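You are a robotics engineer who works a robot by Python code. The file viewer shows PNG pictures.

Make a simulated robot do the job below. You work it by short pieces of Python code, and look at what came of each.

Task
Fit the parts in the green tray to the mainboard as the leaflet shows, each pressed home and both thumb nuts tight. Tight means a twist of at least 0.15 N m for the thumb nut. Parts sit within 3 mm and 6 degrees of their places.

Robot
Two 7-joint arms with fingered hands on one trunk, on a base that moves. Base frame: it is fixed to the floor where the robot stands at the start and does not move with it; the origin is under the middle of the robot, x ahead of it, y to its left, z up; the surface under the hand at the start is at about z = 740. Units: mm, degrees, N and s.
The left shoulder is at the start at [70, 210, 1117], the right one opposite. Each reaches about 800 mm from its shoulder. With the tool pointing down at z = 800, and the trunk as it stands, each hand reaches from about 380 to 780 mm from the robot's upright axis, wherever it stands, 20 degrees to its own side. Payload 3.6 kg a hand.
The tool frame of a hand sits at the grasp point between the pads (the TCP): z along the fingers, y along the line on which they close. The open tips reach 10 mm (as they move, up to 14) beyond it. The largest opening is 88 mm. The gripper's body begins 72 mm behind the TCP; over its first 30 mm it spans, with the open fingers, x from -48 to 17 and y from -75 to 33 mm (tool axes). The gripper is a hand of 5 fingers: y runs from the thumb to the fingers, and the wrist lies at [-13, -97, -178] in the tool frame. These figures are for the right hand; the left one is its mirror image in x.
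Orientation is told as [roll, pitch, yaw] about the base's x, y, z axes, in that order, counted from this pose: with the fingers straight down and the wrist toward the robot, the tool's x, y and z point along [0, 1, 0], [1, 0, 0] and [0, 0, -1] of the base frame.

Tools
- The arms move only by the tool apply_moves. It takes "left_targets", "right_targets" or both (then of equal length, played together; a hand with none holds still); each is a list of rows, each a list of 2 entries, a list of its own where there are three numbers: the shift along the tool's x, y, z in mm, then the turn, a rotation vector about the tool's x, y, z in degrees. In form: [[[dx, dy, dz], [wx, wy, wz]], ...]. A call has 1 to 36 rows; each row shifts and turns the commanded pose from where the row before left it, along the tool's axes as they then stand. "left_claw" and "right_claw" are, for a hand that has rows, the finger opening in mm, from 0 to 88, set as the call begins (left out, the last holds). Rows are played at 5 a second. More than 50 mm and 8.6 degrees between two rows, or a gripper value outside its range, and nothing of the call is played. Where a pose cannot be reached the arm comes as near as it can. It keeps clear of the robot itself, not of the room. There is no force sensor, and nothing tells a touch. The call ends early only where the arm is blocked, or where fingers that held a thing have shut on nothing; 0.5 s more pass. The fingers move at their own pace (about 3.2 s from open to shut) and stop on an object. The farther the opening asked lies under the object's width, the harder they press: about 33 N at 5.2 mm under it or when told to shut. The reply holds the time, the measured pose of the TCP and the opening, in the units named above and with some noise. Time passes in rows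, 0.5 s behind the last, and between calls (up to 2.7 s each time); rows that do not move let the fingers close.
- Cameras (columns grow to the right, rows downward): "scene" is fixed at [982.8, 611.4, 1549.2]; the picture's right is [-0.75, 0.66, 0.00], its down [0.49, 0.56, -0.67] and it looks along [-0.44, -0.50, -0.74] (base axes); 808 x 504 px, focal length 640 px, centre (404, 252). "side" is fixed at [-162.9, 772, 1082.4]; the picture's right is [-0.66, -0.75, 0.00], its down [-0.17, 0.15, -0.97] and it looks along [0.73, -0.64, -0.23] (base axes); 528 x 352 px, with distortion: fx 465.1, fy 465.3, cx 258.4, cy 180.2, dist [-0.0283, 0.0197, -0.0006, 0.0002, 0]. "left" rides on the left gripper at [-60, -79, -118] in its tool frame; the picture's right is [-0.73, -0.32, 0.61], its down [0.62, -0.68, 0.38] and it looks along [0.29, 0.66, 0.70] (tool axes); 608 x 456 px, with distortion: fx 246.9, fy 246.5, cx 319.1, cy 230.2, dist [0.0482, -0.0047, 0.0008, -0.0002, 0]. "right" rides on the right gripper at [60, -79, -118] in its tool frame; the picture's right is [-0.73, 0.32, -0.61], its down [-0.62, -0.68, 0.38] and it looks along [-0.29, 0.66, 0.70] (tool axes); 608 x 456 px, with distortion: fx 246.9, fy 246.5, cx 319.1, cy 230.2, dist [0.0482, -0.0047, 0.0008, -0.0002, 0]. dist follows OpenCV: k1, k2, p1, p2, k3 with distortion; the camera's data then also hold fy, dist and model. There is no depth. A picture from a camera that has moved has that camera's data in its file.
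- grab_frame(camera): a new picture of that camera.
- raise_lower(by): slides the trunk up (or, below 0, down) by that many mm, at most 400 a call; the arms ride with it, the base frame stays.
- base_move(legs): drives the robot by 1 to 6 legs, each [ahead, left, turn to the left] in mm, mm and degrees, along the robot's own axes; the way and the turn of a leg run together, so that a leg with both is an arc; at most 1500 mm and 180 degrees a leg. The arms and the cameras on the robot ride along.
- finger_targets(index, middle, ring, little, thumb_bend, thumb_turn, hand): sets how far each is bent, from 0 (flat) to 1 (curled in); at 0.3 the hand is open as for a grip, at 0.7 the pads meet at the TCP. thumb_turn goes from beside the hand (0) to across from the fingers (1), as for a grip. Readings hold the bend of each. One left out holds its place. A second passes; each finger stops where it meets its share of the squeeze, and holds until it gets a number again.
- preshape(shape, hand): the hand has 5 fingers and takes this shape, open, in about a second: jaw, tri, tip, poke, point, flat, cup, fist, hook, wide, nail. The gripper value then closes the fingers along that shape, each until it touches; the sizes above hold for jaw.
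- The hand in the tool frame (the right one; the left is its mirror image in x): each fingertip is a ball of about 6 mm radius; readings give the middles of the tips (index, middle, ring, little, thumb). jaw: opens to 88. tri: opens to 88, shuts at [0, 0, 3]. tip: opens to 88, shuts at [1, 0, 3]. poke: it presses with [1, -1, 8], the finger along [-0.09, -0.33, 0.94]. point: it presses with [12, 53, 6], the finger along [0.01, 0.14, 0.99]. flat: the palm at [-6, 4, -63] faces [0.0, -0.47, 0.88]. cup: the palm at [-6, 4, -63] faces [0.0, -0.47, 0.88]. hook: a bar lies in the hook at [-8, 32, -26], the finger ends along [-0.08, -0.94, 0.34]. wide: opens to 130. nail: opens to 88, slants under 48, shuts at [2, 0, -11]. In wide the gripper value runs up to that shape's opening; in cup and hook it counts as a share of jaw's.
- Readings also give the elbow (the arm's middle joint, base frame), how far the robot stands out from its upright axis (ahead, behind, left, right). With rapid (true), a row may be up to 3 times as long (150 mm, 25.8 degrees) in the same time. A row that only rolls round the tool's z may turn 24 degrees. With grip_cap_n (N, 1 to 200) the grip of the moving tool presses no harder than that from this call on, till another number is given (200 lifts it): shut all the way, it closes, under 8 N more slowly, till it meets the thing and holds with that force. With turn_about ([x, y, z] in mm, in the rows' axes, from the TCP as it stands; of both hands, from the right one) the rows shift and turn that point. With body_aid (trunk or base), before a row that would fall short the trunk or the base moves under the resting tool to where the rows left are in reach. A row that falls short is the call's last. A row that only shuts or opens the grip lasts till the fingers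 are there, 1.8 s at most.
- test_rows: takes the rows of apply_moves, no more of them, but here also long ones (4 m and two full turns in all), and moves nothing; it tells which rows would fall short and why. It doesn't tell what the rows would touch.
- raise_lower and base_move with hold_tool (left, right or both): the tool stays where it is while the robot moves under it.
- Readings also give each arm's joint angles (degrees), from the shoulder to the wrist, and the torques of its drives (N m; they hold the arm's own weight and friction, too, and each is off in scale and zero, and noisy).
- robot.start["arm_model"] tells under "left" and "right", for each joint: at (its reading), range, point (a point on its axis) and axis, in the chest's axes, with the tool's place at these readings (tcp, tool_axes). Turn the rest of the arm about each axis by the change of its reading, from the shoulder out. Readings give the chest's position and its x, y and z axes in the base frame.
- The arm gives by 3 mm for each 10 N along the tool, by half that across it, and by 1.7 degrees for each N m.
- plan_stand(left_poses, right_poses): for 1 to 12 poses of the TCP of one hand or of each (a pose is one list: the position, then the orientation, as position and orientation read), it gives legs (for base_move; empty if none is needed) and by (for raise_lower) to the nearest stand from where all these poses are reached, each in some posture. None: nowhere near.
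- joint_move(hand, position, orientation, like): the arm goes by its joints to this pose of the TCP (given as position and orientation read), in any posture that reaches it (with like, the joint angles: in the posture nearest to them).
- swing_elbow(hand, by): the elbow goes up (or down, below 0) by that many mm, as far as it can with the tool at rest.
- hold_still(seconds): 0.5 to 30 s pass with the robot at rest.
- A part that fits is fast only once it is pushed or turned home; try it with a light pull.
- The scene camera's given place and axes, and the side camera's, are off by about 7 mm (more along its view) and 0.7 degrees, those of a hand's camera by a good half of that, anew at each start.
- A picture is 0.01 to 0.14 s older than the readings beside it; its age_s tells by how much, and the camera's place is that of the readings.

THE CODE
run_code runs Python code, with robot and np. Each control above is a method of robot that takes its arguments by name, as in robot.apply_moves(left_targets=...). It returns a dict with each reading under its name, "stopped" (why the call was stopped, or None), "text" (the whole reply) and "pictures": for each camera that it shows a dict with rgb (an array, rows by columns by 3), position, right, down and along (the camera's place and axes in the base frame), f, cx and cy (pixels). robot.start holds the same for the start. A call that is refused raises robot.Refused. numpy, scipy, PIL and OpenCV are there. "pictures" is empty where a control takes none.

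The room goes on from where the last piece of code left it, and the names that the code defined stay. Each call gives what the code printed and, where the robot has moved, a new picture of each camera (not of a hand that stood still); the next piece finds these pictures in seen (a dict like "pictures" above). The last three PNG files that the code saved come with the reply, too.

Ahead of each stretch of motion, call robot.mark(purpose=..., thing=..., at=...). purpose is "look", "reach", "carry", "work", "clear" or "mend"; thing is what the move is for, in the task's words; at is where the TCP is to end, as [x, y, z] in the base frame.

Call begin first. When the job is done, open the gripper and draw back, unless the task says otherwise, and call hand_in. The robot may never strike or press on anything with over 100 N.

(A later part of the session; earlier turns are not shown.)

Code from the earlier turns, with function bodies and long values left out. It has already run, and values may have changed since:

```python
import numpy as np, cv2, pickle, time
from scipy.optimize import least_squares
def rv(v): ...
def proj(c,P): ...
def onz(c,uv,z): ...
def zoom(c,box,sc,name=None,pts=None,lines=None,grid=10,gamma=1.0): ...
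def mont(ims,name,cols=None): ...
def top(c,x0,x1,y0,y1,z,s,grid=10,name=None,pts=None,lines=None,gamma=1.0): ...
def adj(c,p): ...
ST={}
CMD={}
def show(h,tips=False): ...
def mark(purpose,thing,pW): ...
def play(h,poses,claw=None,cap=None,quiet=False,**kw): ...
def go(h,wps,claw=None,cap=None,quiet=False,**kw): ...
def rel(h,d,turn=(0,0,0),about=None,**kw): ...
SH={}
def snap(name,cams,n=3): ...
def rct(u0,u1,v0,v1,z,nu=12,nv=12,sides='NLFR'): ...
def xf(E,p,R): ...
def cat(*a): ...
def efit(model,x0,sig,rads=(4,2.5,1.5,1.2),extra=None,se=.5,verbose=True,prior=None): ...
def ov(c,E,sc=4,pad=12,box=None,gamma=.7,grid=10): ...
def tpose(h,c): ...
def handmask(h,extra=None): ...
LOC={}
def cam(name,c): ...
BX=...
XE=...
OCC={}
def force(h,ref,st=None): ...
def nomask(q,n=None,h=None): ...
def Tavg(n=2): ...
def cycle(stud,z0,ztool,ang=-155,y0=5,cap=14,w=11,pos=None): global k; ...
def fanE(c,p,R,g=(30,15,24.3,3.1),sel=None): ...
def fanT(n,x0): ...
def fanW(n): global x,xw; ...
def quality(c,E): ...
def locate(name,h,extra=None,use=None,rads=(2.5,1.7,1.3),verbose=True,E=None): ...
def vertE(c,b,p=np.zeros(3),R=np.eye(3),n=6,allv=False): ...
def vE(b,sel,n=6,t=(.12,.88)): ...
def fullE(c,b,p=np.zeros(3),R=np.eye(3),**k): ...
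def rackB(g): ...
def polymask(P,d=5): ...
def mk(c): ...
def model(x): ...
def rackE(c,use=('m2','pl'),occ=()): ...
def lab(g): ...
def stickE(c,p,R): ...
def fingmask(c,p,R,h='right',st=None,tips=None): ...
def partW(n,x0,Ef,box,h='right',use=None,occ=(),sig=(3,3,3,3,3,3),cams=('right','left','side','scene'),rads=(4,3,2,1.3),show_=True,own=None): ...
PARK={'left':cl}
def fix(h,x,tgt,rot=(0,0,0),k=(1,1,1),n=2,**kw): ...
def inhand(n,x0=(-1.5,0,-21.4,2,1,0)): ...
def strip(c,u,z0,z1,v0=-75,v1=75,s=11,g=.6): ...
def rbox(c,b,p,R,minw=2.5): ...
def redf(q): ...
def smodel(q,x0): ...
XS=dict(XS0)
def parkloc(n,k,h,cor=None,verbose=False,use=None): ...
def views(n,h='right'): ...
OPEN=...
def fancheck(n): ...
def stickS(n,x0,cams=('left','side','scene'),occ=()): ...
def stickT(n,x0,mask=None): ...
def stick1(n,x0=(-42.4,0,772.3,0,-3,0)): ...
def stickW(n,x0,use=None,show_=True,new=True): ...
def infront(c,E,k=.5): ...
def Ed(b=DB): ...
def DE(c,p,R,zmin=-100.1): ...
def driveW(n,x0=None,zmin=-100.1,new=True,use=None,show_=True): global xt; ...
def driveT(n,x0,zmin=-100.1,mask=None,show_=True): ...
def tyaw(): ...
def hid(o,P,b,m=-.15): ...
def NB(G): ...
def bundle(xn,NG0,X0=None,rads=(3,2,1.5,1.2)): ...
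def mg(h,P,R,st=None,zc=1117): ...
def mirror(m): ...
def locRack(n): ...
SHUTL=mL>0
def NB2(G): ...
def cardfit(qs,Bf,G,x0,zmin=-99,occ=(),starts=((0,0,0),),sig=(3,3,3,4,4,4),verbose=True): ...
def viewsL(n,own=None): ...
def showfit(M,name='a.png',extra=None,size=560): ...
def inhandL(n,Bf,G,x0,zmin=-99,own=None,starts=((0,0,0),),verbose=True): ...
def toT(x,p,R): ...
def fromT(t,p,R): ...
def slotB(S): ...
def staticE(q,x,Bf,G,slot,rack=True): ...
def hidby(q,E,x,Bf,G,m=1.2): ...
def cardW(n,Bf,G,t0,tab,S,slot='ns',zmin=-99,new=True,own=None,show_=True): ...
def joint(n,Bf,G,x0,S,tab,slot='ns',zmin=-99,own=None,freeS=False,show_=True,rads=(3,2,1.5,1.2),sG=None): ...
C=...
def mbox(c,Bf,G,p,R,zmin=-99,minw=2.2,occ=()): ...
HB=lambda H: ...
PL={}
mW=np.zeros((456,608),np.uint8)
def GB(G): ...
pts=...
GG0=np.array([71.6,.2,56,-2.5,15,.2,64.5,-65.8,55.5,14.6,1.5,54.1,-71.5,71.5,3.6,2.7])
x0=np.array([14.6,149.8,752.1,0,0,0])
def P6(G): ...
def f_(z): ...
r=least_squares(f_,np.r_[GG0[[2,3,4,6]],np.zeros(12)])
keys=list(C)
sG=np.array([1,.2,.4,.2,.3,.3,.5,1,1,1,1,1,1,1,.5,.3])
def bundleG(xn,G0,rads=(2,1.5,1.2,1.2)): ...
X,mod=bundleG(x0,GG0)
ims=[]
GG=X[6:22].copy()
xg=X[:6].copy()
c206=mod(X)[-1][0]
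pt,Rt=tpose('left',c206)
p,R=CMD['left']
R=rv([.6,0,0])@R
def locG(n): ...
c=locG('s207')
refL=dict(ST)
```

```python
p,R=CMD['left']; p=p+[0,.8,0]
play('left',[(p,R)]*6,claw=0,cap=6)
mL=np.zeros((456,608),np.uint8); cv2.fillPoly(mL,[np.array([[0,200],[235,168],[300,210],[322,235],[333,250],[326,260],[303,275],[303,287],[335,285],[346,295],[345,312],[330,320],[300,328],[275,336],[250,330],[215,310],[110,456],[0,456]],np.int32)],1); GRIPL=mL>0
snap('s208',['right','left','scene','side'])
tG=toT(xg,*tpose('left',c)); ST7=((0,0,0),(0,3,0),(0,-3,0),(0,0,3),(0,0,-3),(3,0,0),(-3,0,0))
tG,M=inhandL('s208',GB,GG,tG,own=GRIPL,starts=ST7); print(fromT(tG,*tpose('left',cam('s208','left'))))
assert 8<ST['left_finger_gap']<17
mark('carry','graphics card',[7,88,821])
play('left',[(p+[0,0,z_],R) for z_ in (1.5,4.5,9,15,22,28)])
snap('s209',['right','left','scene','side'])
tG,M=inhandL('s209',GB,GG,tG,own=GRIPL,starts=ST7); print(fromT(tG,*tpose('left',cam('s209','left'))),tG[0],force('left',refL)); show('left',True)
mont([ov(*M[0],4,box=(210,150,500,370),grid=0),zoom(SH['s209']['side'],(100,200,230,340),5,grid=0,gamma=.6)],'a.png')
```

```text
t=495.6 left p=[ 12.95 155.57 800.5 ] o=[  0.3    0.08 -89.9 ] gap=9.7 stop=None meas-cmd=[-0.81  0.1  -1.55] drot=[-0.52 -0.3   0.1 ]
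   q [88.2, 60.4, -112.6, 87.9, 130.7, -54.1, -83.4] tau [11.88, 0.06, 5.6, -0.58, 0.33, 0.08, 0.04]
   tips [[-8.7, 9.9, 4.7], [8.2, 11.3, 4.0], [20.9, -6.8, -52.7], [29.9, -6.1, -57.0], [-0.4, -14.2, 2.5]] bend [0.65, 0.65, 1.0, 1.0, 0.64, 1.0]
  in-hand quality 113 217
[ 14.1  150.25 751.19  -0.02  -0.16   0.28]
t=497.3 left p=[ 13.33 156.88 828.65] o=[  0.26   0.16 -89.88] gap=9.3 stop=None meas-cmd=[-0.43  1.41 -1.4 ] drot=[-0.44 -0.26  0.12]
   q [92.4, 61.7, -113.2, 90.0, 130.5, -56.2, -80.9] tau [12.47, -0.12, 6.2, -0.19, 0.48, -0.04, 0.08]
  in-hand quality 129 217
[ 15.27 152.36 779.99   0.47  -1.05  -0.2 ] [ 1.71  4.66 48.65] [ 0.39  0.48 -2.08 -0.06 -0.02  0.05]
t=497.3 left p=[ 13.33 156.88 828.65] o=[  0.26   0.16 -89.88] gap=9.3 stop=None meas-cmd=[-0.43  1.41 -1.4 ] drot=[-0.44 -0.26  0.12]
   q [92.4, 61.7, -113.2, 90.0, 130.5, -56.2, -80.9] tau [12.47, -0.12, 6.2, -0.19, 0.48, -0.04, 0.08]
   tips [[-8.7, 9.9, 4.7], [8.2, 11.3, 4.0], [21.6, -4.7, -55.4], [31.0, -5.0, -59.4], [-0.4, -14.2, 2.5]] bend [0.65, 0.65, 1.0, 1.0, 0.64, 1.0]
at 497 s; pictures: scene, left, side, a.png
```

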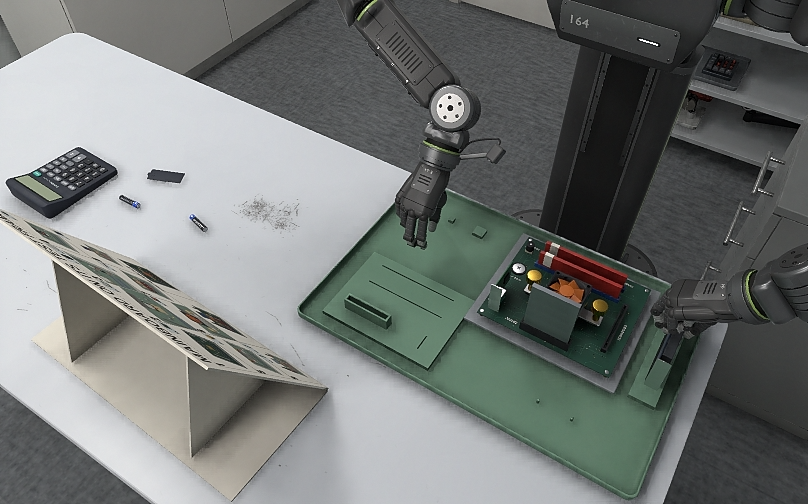

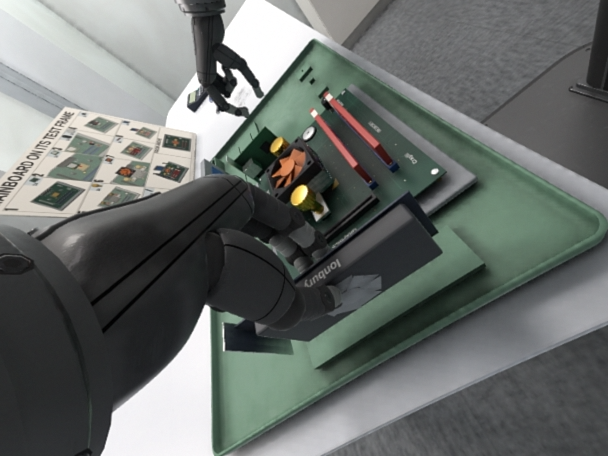

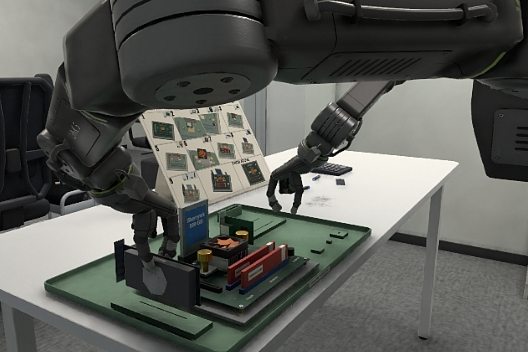

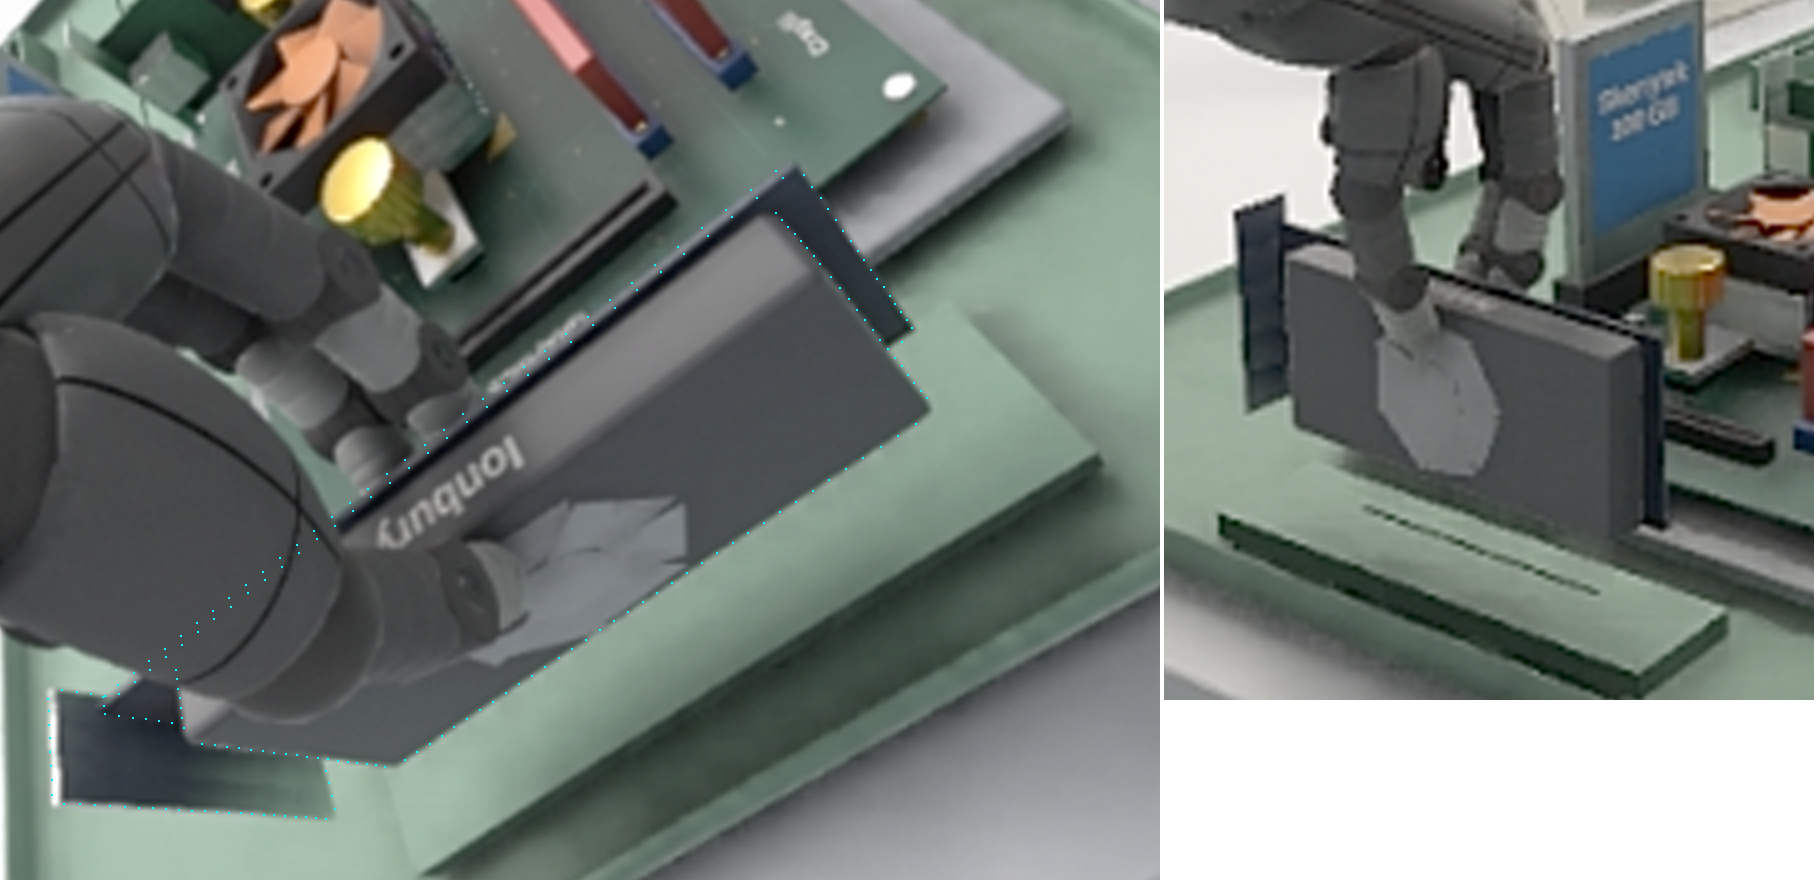

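```python
g=onz(cam('s209','side'),np.array([[139.6,301.0],[186.8,318.3]]),752.1); print(g,g.mean(0)-xg[:3])
tc=g.mean(0)[0]-xg[0]; TG=[tc-44.5,tc+44.5,6]
GS=np.array([9.8,81.95,47.9,4,772.2])
c=locate('s209','left',E=staticE(cam('s209','left'),fromT(tG,*tpose('left',cam('s209','left'))),GB,GG,None)); xc=fromT(tG,*tpose('left',c)); print(xc)
p,R=CMD['left']; Q=rv(xc[3:]*[1,.5,1]).T; pe=np.array([GS[0]-tc,GS[1]+1.2,783])+Q@(p-xc[:3]); print(pe)
go('left',[(p+[-1,-15,6],R),(pe+[0,12,2],Q@R),(pe,Q@R)],n=6,rnd=12)
snap('s210',['right','left','scene','side'])
tG,M=inhandL('s210',GB,GG,tG,own=GRIPL,starts=ST7)
c=locate('s210','left',E=staticE(cam('s210','left'),fromT(tG,*tpose('left',cam('s210','left'))),GB,GG,None)); xc=fromT(tG,*tpose('left',c)); print(xc)
mont([ov(c,c['E'],3,box=(200,60,608,456),grid=0),top(nomask(c),-70,100,130,180,752.1,7,grid=10,gamma=.7)],'a.png')
```

```text
[[ 59.7  149.34 752.1 ]
 [-31.43 149.22 752.1 ]] [-0.2  -0.53 -0.  ]
s209 left true tool [ 13.62 155.83 829.09] [  0.05  -0.05 -90.05] true-cmd [-0.14  0.36 -0.96] true-cam [ 0.29 -1.05  0.44] true-read [ 0.21  0.48 -1.31]
   alt [(141, 0.0), (141, 0.0), (141, 0.0), (140, 0.0), (140, 0.0)]
[ 15.37 151.13 780.44   0.26  -0.85  -0.37]
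[  8.73  87.7  832.59]
t=498.8 left p=[  6.98  88.58 832.43] o=[ -0.14   0.09 -89.4 ] gap=9.3 stop=None meas-cmd=[-1.75  0.88 -0.17] drot=[-0.25 -0.28  0.24]
   q [93.8, 56.4, -114.5, 96.6, 126.9, -49.1, -69.5] tau [12.0, -1.17, 5.74, -0.47, 0.51, 0.21, 0.01]
  in-hand quality 114 217
s210 left true tool [  7.79  88.27 832.04] [ -0.38  -0.   -89.46] true-cmd [-0.94  0.56 -0.55] true-cam [ 0.81 -0.31 -0.39] true-read [-0.59 -0.59 -1.56]
   alt [(82, 0.0), (82, 0.2), (82, 0.1), (73, 1.5), (65, 3.5)]
[  9.33  83.63 783.37   0.3   -0.52   0.17]
at 499 s; pictures: scene, left, side, a.png
```

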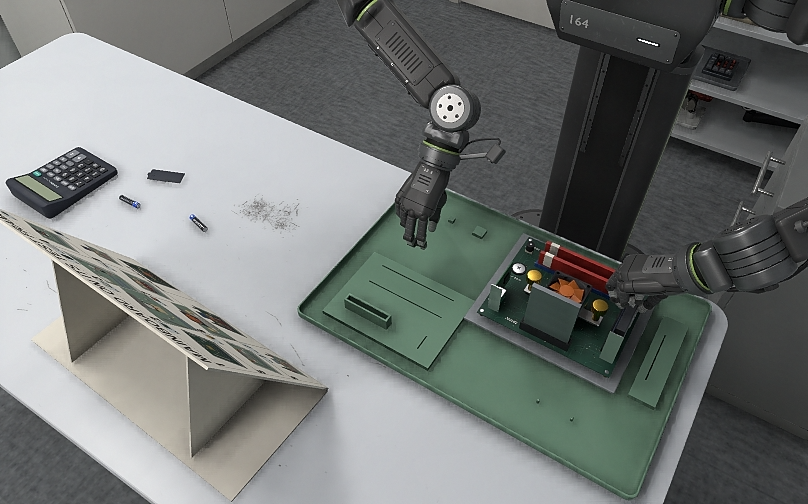

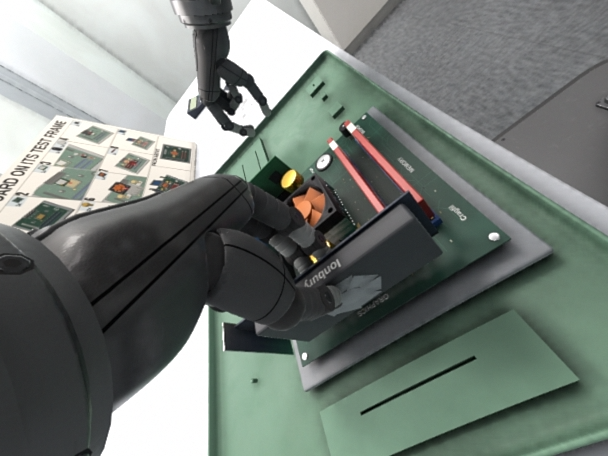

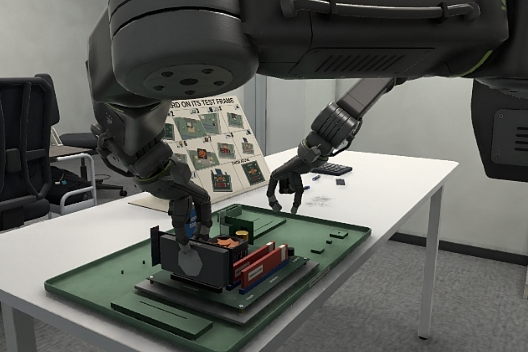

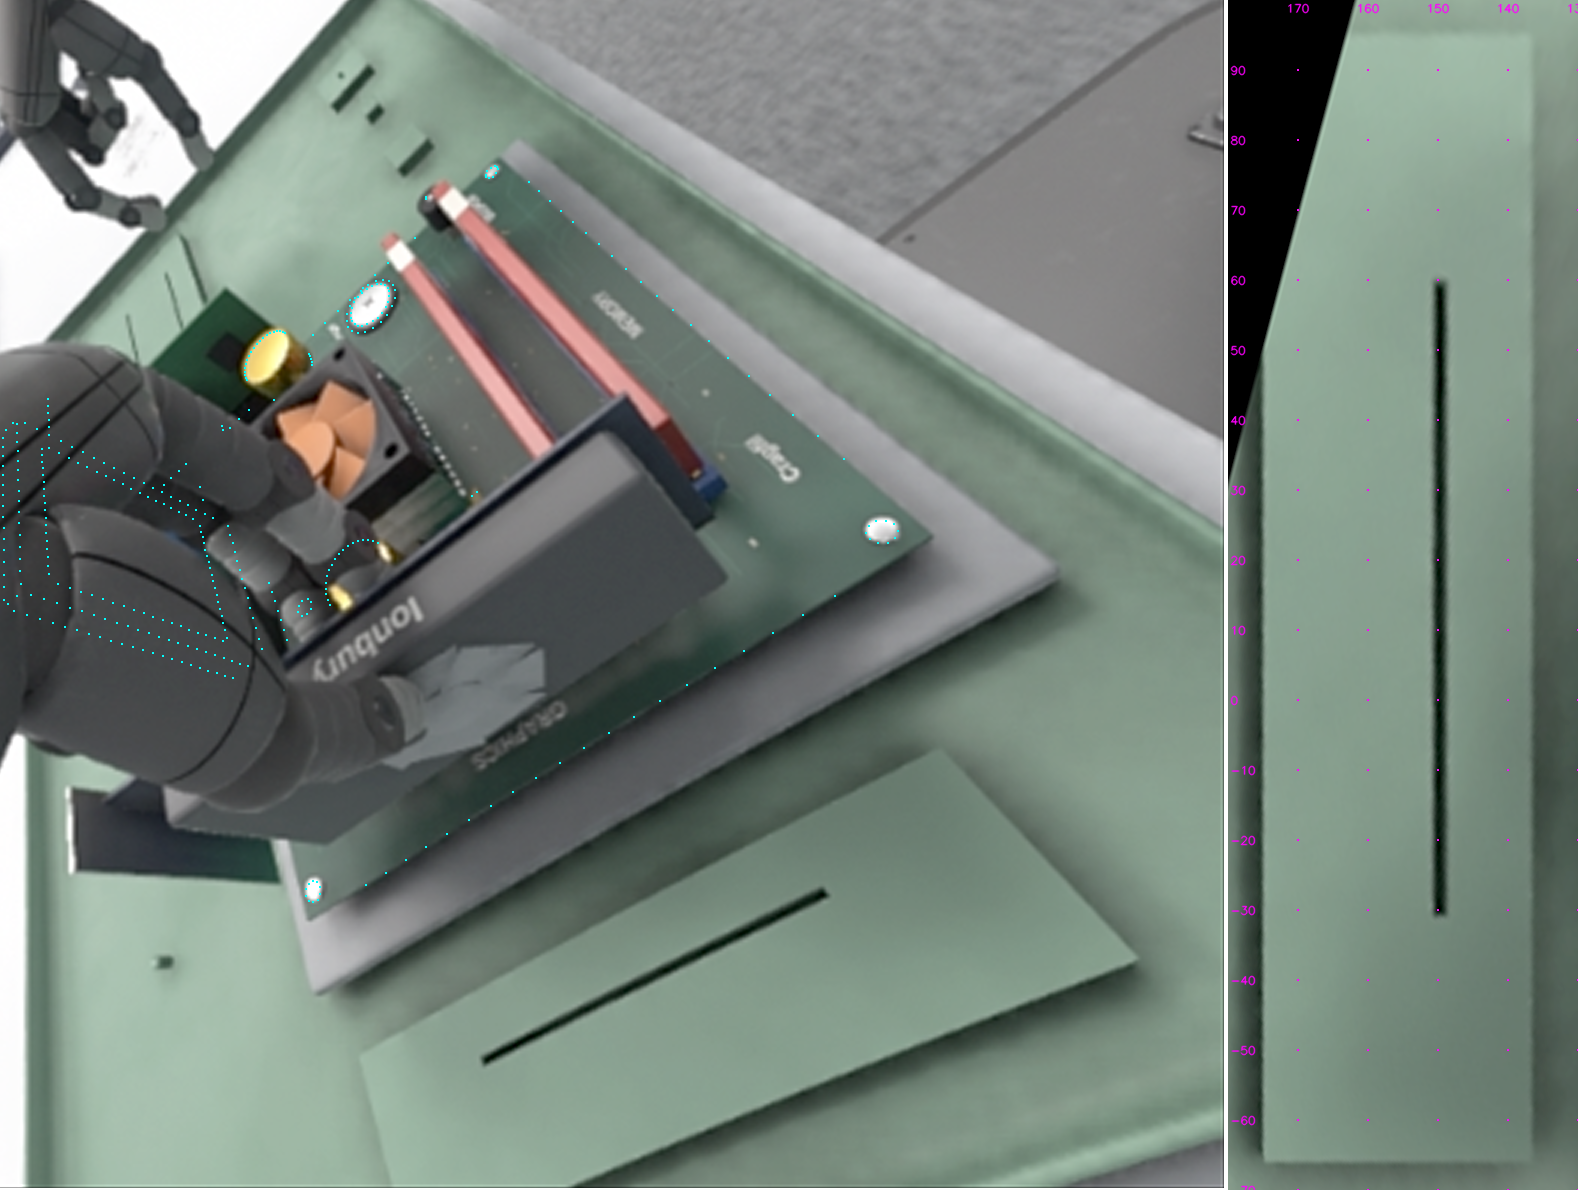

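```python
TG=[-44.5,44.5,6]
ks_=[('s206','left'),('s207','left'),('s209','left'),('s194','left'),('s125','right'),('s186','right'),('s184','right'),('s190','right'),('s205','scene'),('s205','side')]
Cs=[]
for k in ks_:
    q=nomask(cam(*k))
    if k[1] in('left','right'): q['mask']=handmask(k[1])|(mW>0 if k[1]=='left' else False)
    Cs.append((q,mbox(q,slotB,GS,np.zeros(3),np.eye(3),occ=[b for kk,b in OCC.items()])))
S=efit(lambda S:[(q,g(S)) for q,g in Cs],GS,[1]*5,rads=(2,1.5,1.2))
mont([top(q,-45,65,72,92,S[4]-1,7,grid=10,gamma=.5) for q,g in Cs],'b.png')
GS=S.copy(); BX['gs']=slotB(GS)[0]
XE['hp']=cat(rct(-65.9,95.1,136.6,175,752.1,20,8,'NRL'))
def viewsL(n,own=None):
    c=LOC[n,'left']; p,R=tpose('left',c); out=[]
    for k in ('left','right','side','scene'):
        if k=='left': q=nomask(c); q['mask']=SHUTL if own is None else own
        else:
            q=nomask(cam(n,k)); q['mask']=fingmask(q,p,R,'left',SH[n]['st'])
            if k=='right': q['mask']|=OPEN
        out.append(q)
    return out
def gW(n,t0,new=True,show_=True):
    if new: snap(n,['right','left','scene','side'])
    t,_=inhandL(n,GB,GG,t0,own=GRIPL,starts=ST7)
    LOC.pop((n,'left'),None); c0=cam(n,'left'); x0=fromT(t,*tpose('left',c0))
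    c=locate(n,'left',E=staticE(c0,x0,GB,GG,None)); x0=fromT(t,*tpose('left',c)); print('  hand only',x0,'in tool',t[0],'gap',SH[n]['st']['left_finger_gap'],[SH[n]['st']['left_fingertips'][i] for i in(0,1,4)])
    LOC[n,'right']=nomask(PARK['right'],n,'right'); qs=[viewsL(n,GRIPL)[i] for i in (0,2,3)]
    Ec=[mbox(q,GB,GG,x0[:3],rv(x0[3:]),minw=1.6,occ=list(OCC.values()))(GG) for q in qs]; Es=[staticE(q,x0,GB,GG,None) for q in qs]
    def mod(z): return [(adj(q,z[6+6*i:12+6*i]),cat(xf(Ec[i],z[:3],rv(z[3:6])),Es[i])) for i,q in enumerate(qs)]
    z=efit(mod,np.r_[x0,np.zeros(18)],np.r_[[3]*6,.7,.7,.7,.15,.15,.15,[.6,.6,.6,.01,.01,.01]*2],rads=(2,1.5,1.2),verbose=False); x=z[:6]; XS[n]=x
    ends=np.array([[TG[0],0,-6],[TG[1],0,-6]])@rv(x[3:]).T+x[:3]-GS[[0,1,4]]
    print(n,'card',x,'cams',z[6:9],z[12:15],z[18:21],[round(quality(q,E)) for q,E in mod(z)]); print('   tab ends',ends.ravel(),'mid',ends.mean(0),'F',force('left',refL,SH[n]['st'])[:3])
    if show_: showfit([(q,E[:len(Ec[i])]) for i,(q,E) in enumerate(mod(z))],size=640)
    return x,t
x,tG=gW('s210',tG,new=False)
```

```text
x [  9.54  82.04  47.75   3.89 771.9 ] 
  sd [0.12 0.04 0.12 0.04 0.09] [(66, 116, 0.18), (59, 116, 0.2), (66, 114, 0.13), (101, 103, 0.12), (85, 87, 0.28), (59, 78, 0.42), (39, 73, 0.36), (55, 77, 0.34), (40, 42, 0.18), (65, 66, 0.26)]
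  in-hand quality 114 217
s210 left true tool [  7.79  88.25 831.94] [ -0.37  -0.03 -89.46] true-cmd [-0.94  0.55 -0.65] true-cam [ 0.81 -0.33 -0.48] true-read [-0.6  -0.6  -1.66]
   alt [(124, 0.0), (124, 0.0), (124, 0.0), (123, 0.0), (123, 0.0)]
  hand only [  9.34  83.59 783.27   0.27  -0.53   0.17] in tool [ 1.82  4.65 48.66] gap 9.3 [[-8.7, 9.9, 4.7], [8.2, 11.3, 4.0], [-0.4, -14.2, 2.5]]
s210 card [  9.44  83.75 782.55   0.12  -0.37   0.26] cams [0.21 1.05 0.27] [ 0.11 -0.19 -0.02] [-0.19 -0.21  0.35] [244, 197, 303]
   tab ends [-44.56   1.52   4.37  44.44   1.92   4.94] mid [-0.06  1.72  4.65] F [-0.57  2.37  0.42]
at 499 s; pictures: b.png, a.png
```

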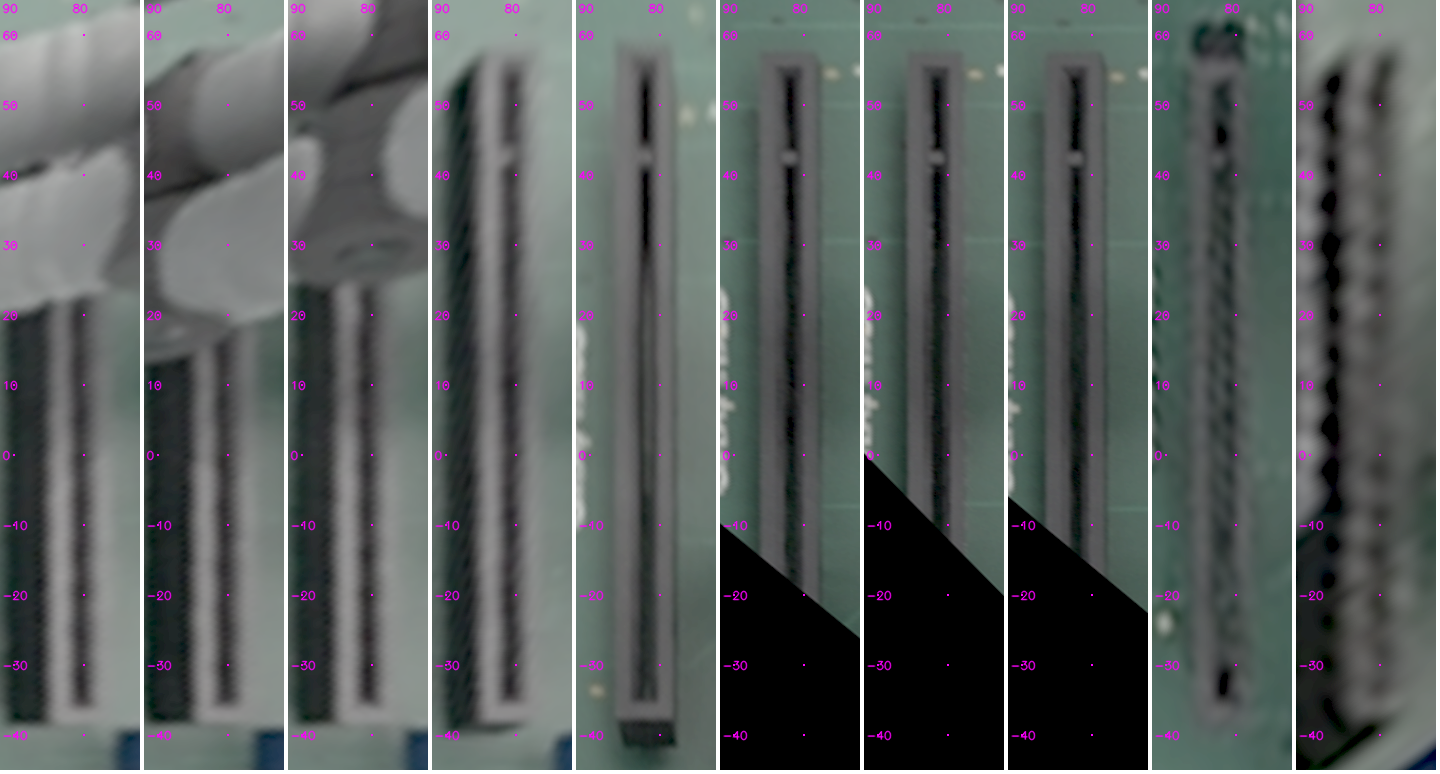

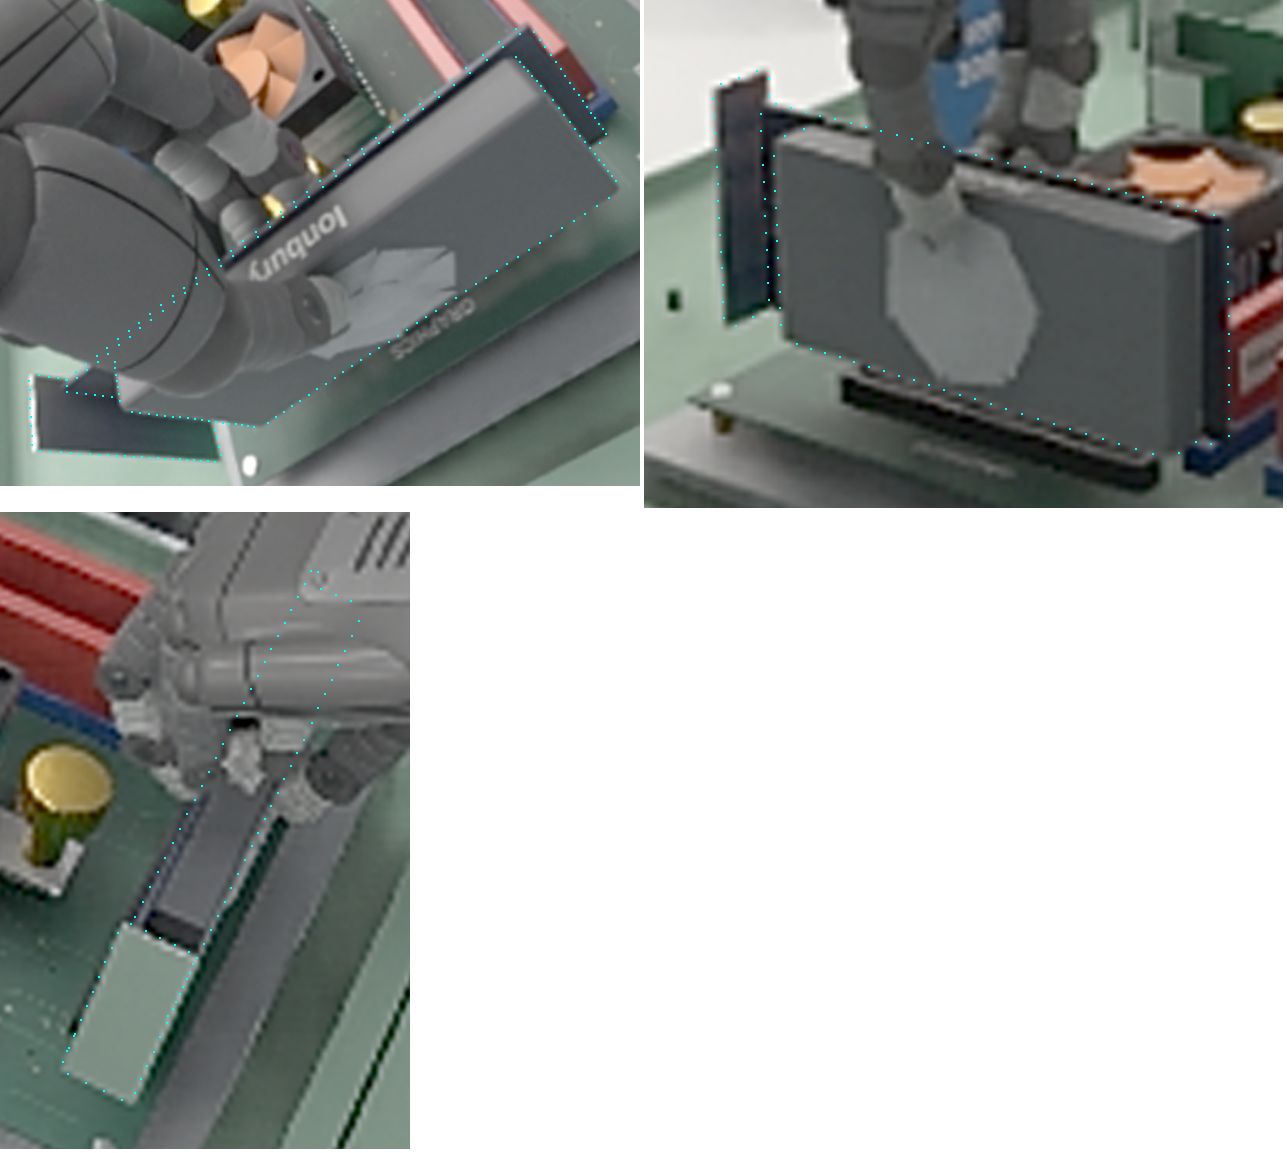

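```python
rel('left',[.1,-1.6,-3.6],turn=(-.15,.4,-.2),about=x[:3],n=3,quiet=True)
x,tG=gW('s211',tG)
```

```text
in-hand quality 113 217
s211 left true tool [  9.06  86.22 828.68] [ -0.95  -0.41 -90.  ] true-cmd [-0.13 -0.01 -0.3 ] true-cam [ 0.22 -0.37  0.05] true-read [ 0.15 -0.18 -2.32]
   alt [(125, 0.0), (125, 0.0), (125, 0.0), (124, 0.0), (74, 3.7)]
  hand only [  9.87  81.19 779.23   0.16   0.3   -0.22] in tool [ 1.62  4.67 49.47] gap 9.3 [[-8.7, 9.9, 4.7], [8.2, 11.3, 4.0], [-0.4, -14.2, 2.5]]
s211 card [ 10.    81.16 778.86   0.12   0.09  -0.08] cams [0.33 0.26 0.02] [-0.05 -0.01  0.11] [-0.19 -0.16  0.27] [246, 178, 300]
   tab ends [-44.05  -0.81   1.03  44.95  -0.93   0.9 ] mid [ 0.45 -0.87  0.97] F [ 0.08  1.6  -1.12]
at 500 s; pictures: scene, left, side, a.png
```

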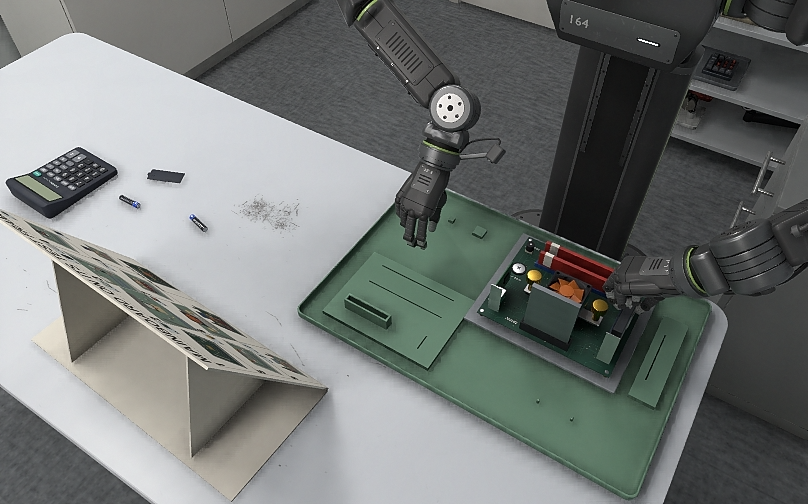

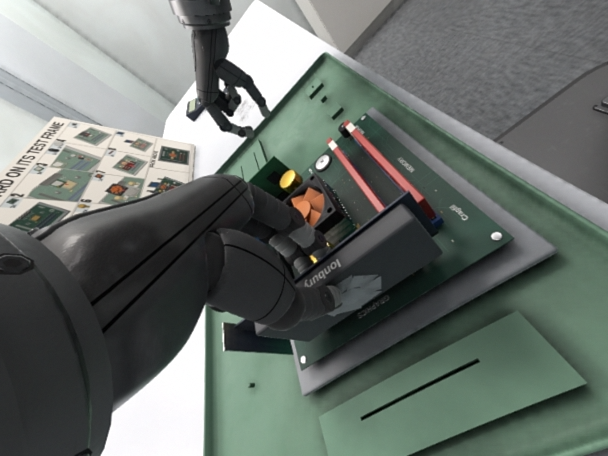

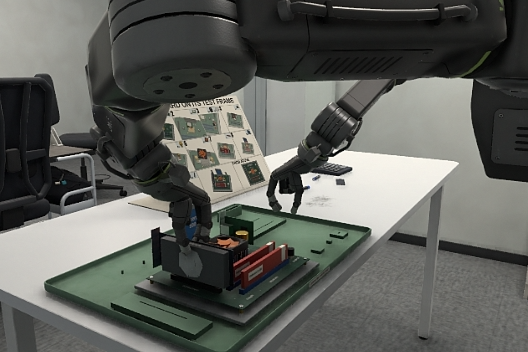

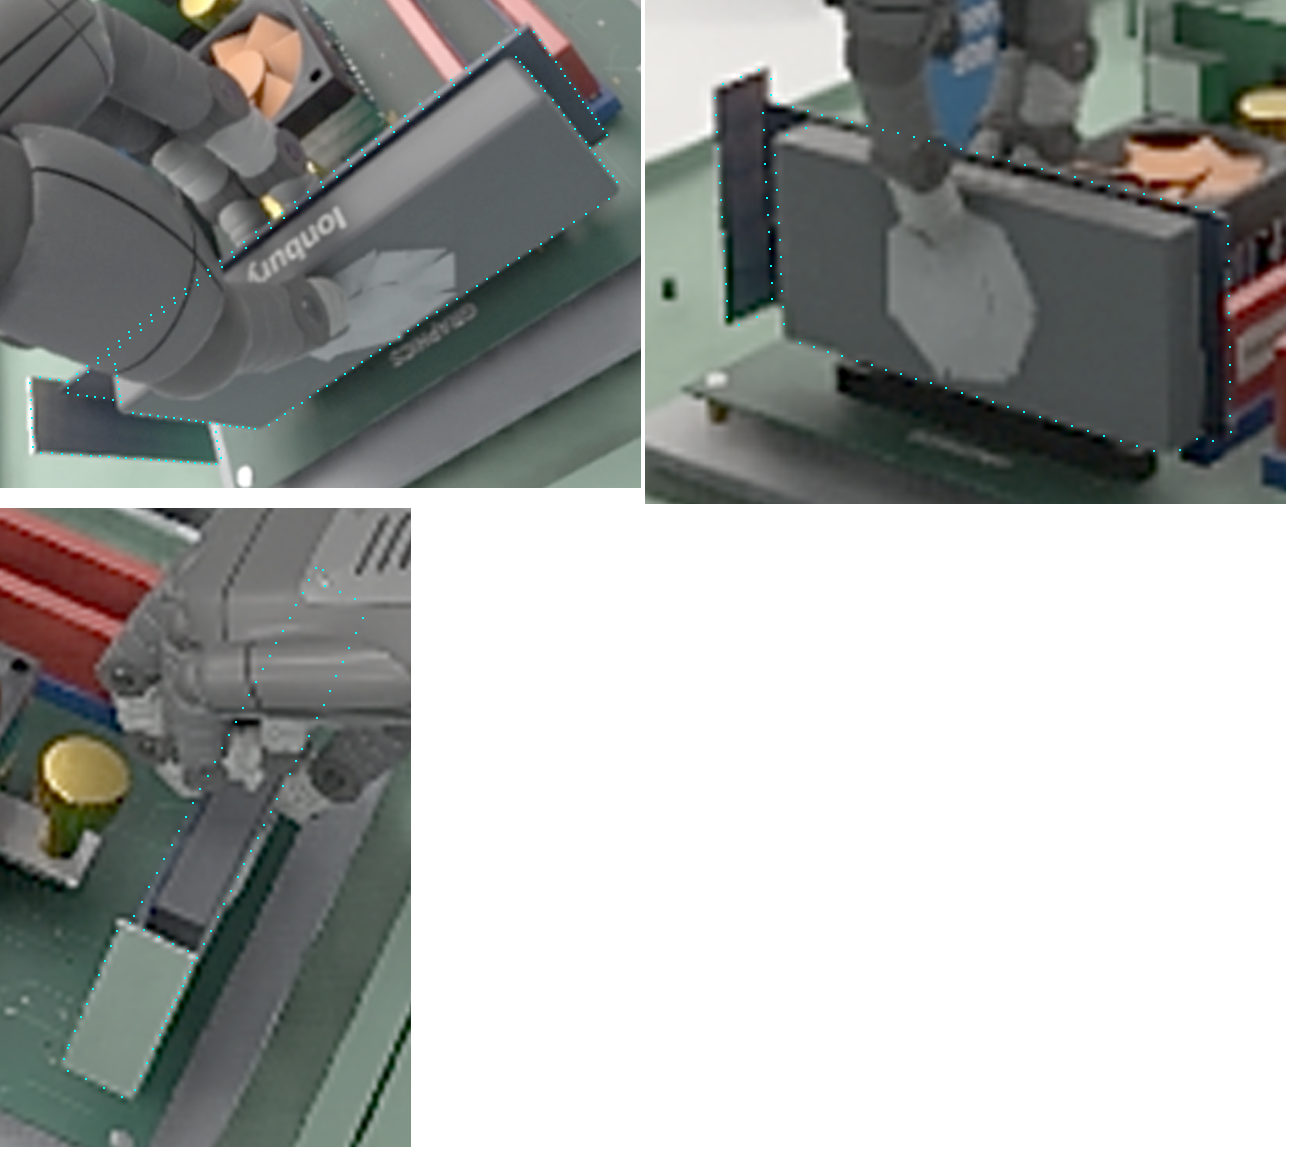

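```python
refL=dict(ST); mark('work','graphics card',[9,87,821])
p,R=CMD['left']
play('left',[(p+[-.3,.7,-z_],R) for z_ in (.2,1.2,2.4,3.5,4.5)],quiet=True)
x,tG=gW('s212',tG)
```

```text
in-hand quality 124 217
s212 left true tool [  7.99  87.22 824.16] [ -0.97  -0.4  -89.96] true-cmd [-0.91  0.29 -0.33] true-cam [-0.24 -0.57 -0.19] true-read [-1.61 -0.44 -1.04]
   alt [(127, 0.0), (127, 0.0), (127, 0.0), (127, 0.0), (73, 3.9)]
  hand only [  9.02  81.73 775.93  -1.1    0.51   0.34] in tool [ 1.85  5.15 48.24] gap 10.1 [[-7.0, 10.4, 3.3], [7.8, 10.5, 4.5], [-0.4, -14.2, 2.5]]
s212 card [  9.17  81.72 775.35  -1.12   0.5    0.45] cams [0.08 0.57 0.19] [-0.08 -0.04  0.01] [-0.17 -0.19  0.23] [258, 187, 306]
   tab ends [-44.92  -0.79  -2.15  44.07  -0.1   -2.94] mid [-0.42 -0.44 -2.55] F [-0.49  0.25  0.5 ]
at 501 s; pictures: scene, left, side, a.png
```

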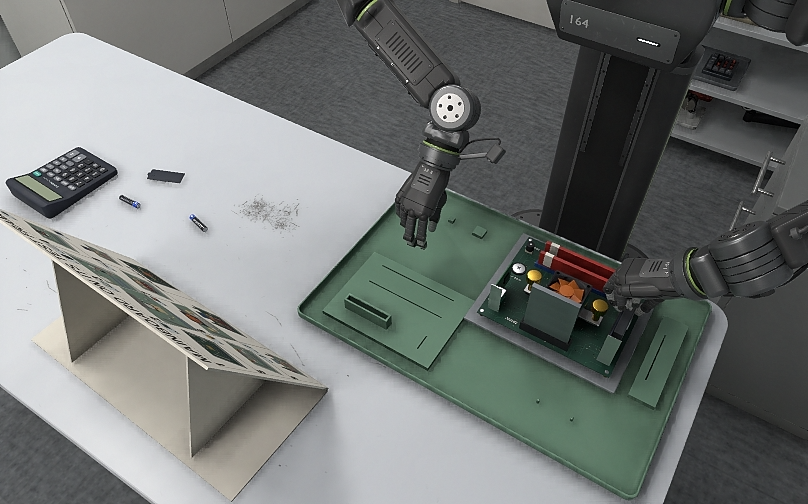

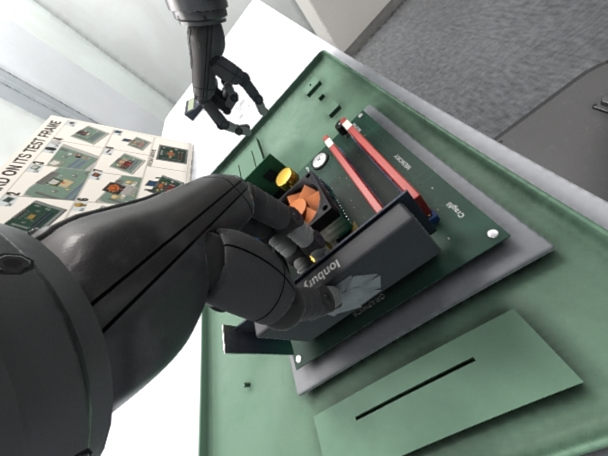

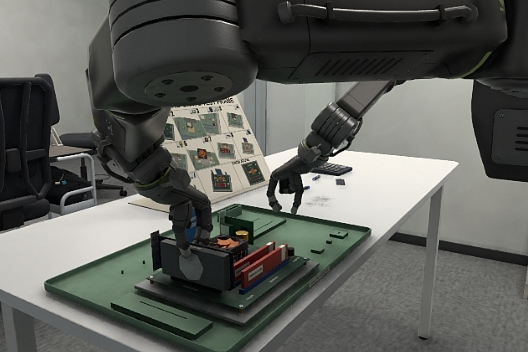

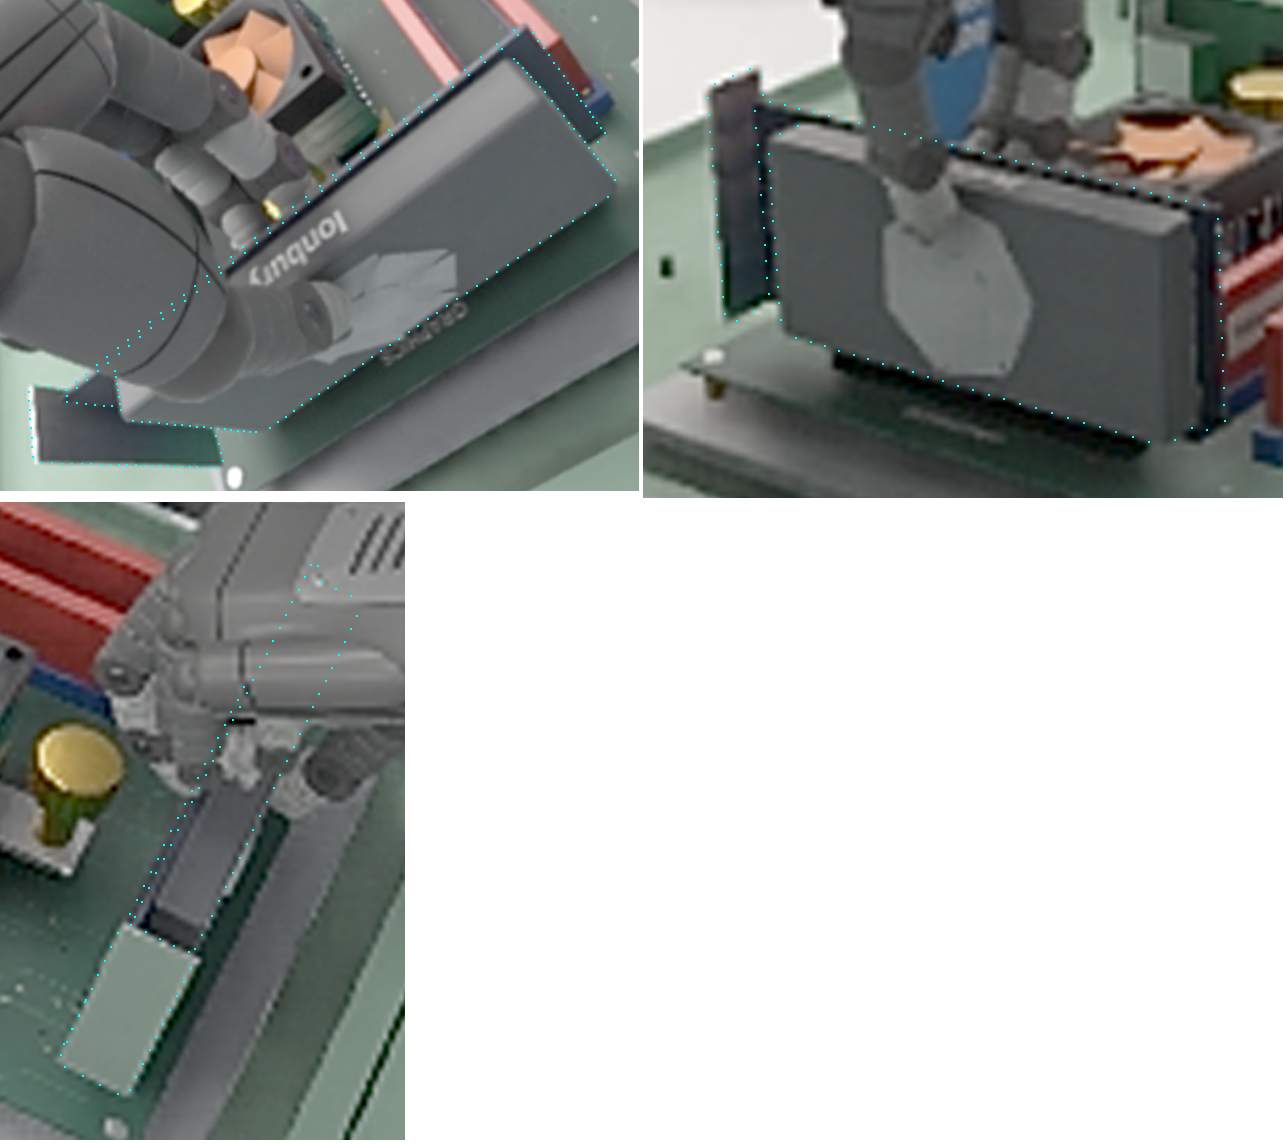

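```python
p,R=CMD['left']; R=rv([0,-.2,-.4])@R
play('left',[(p+[.2,-.3,-z_],R) for z_ in (0,.8,2,3.5,5,6)],claw=0,cap=15,quiet=True)
x,tG=gW('s213',tG)
```

```text
in-hand quality 113 218
s213 left true tool [  8.37  85.98 820.95] [ -0.62  -0.11 -90.31] true-cmd [-0.72 -0.66  2.46] true-cam [-0.02 -0.23 -1.01] true-read [ 0.36 -0.17 -1.15]
   alt [(125, 0.0), (125, 0.0), (125, 0.0), (125, 0.0), (76, 3.8)]
  hand only [  9.53  81.56 772.41   0.67  -0.2   -0.13] in tool [ 1.71  4.31 48.53] gap 8.3 [[-7.0, 10.3, 4.2], [7.0, 9.6, 3.3], [-0.6, -14.0, 3.2]]
s213 card [  9.49  81.66 772.19   0.62  -0.09  -0.1 ] cams [0.13 0.32 0.05] [-0.09  0.09  0.29] [-0.17 -0.22  0.27] [251, 175, 299]
   tab ends [-44.55  -0.25  -5.77  44.45  -0.4   -5.64] mid [-0.05 -0.32 -5.71] F [-1.17  1.63  7.46]
at 503 s; pictures: scene, left, side, a.png
```

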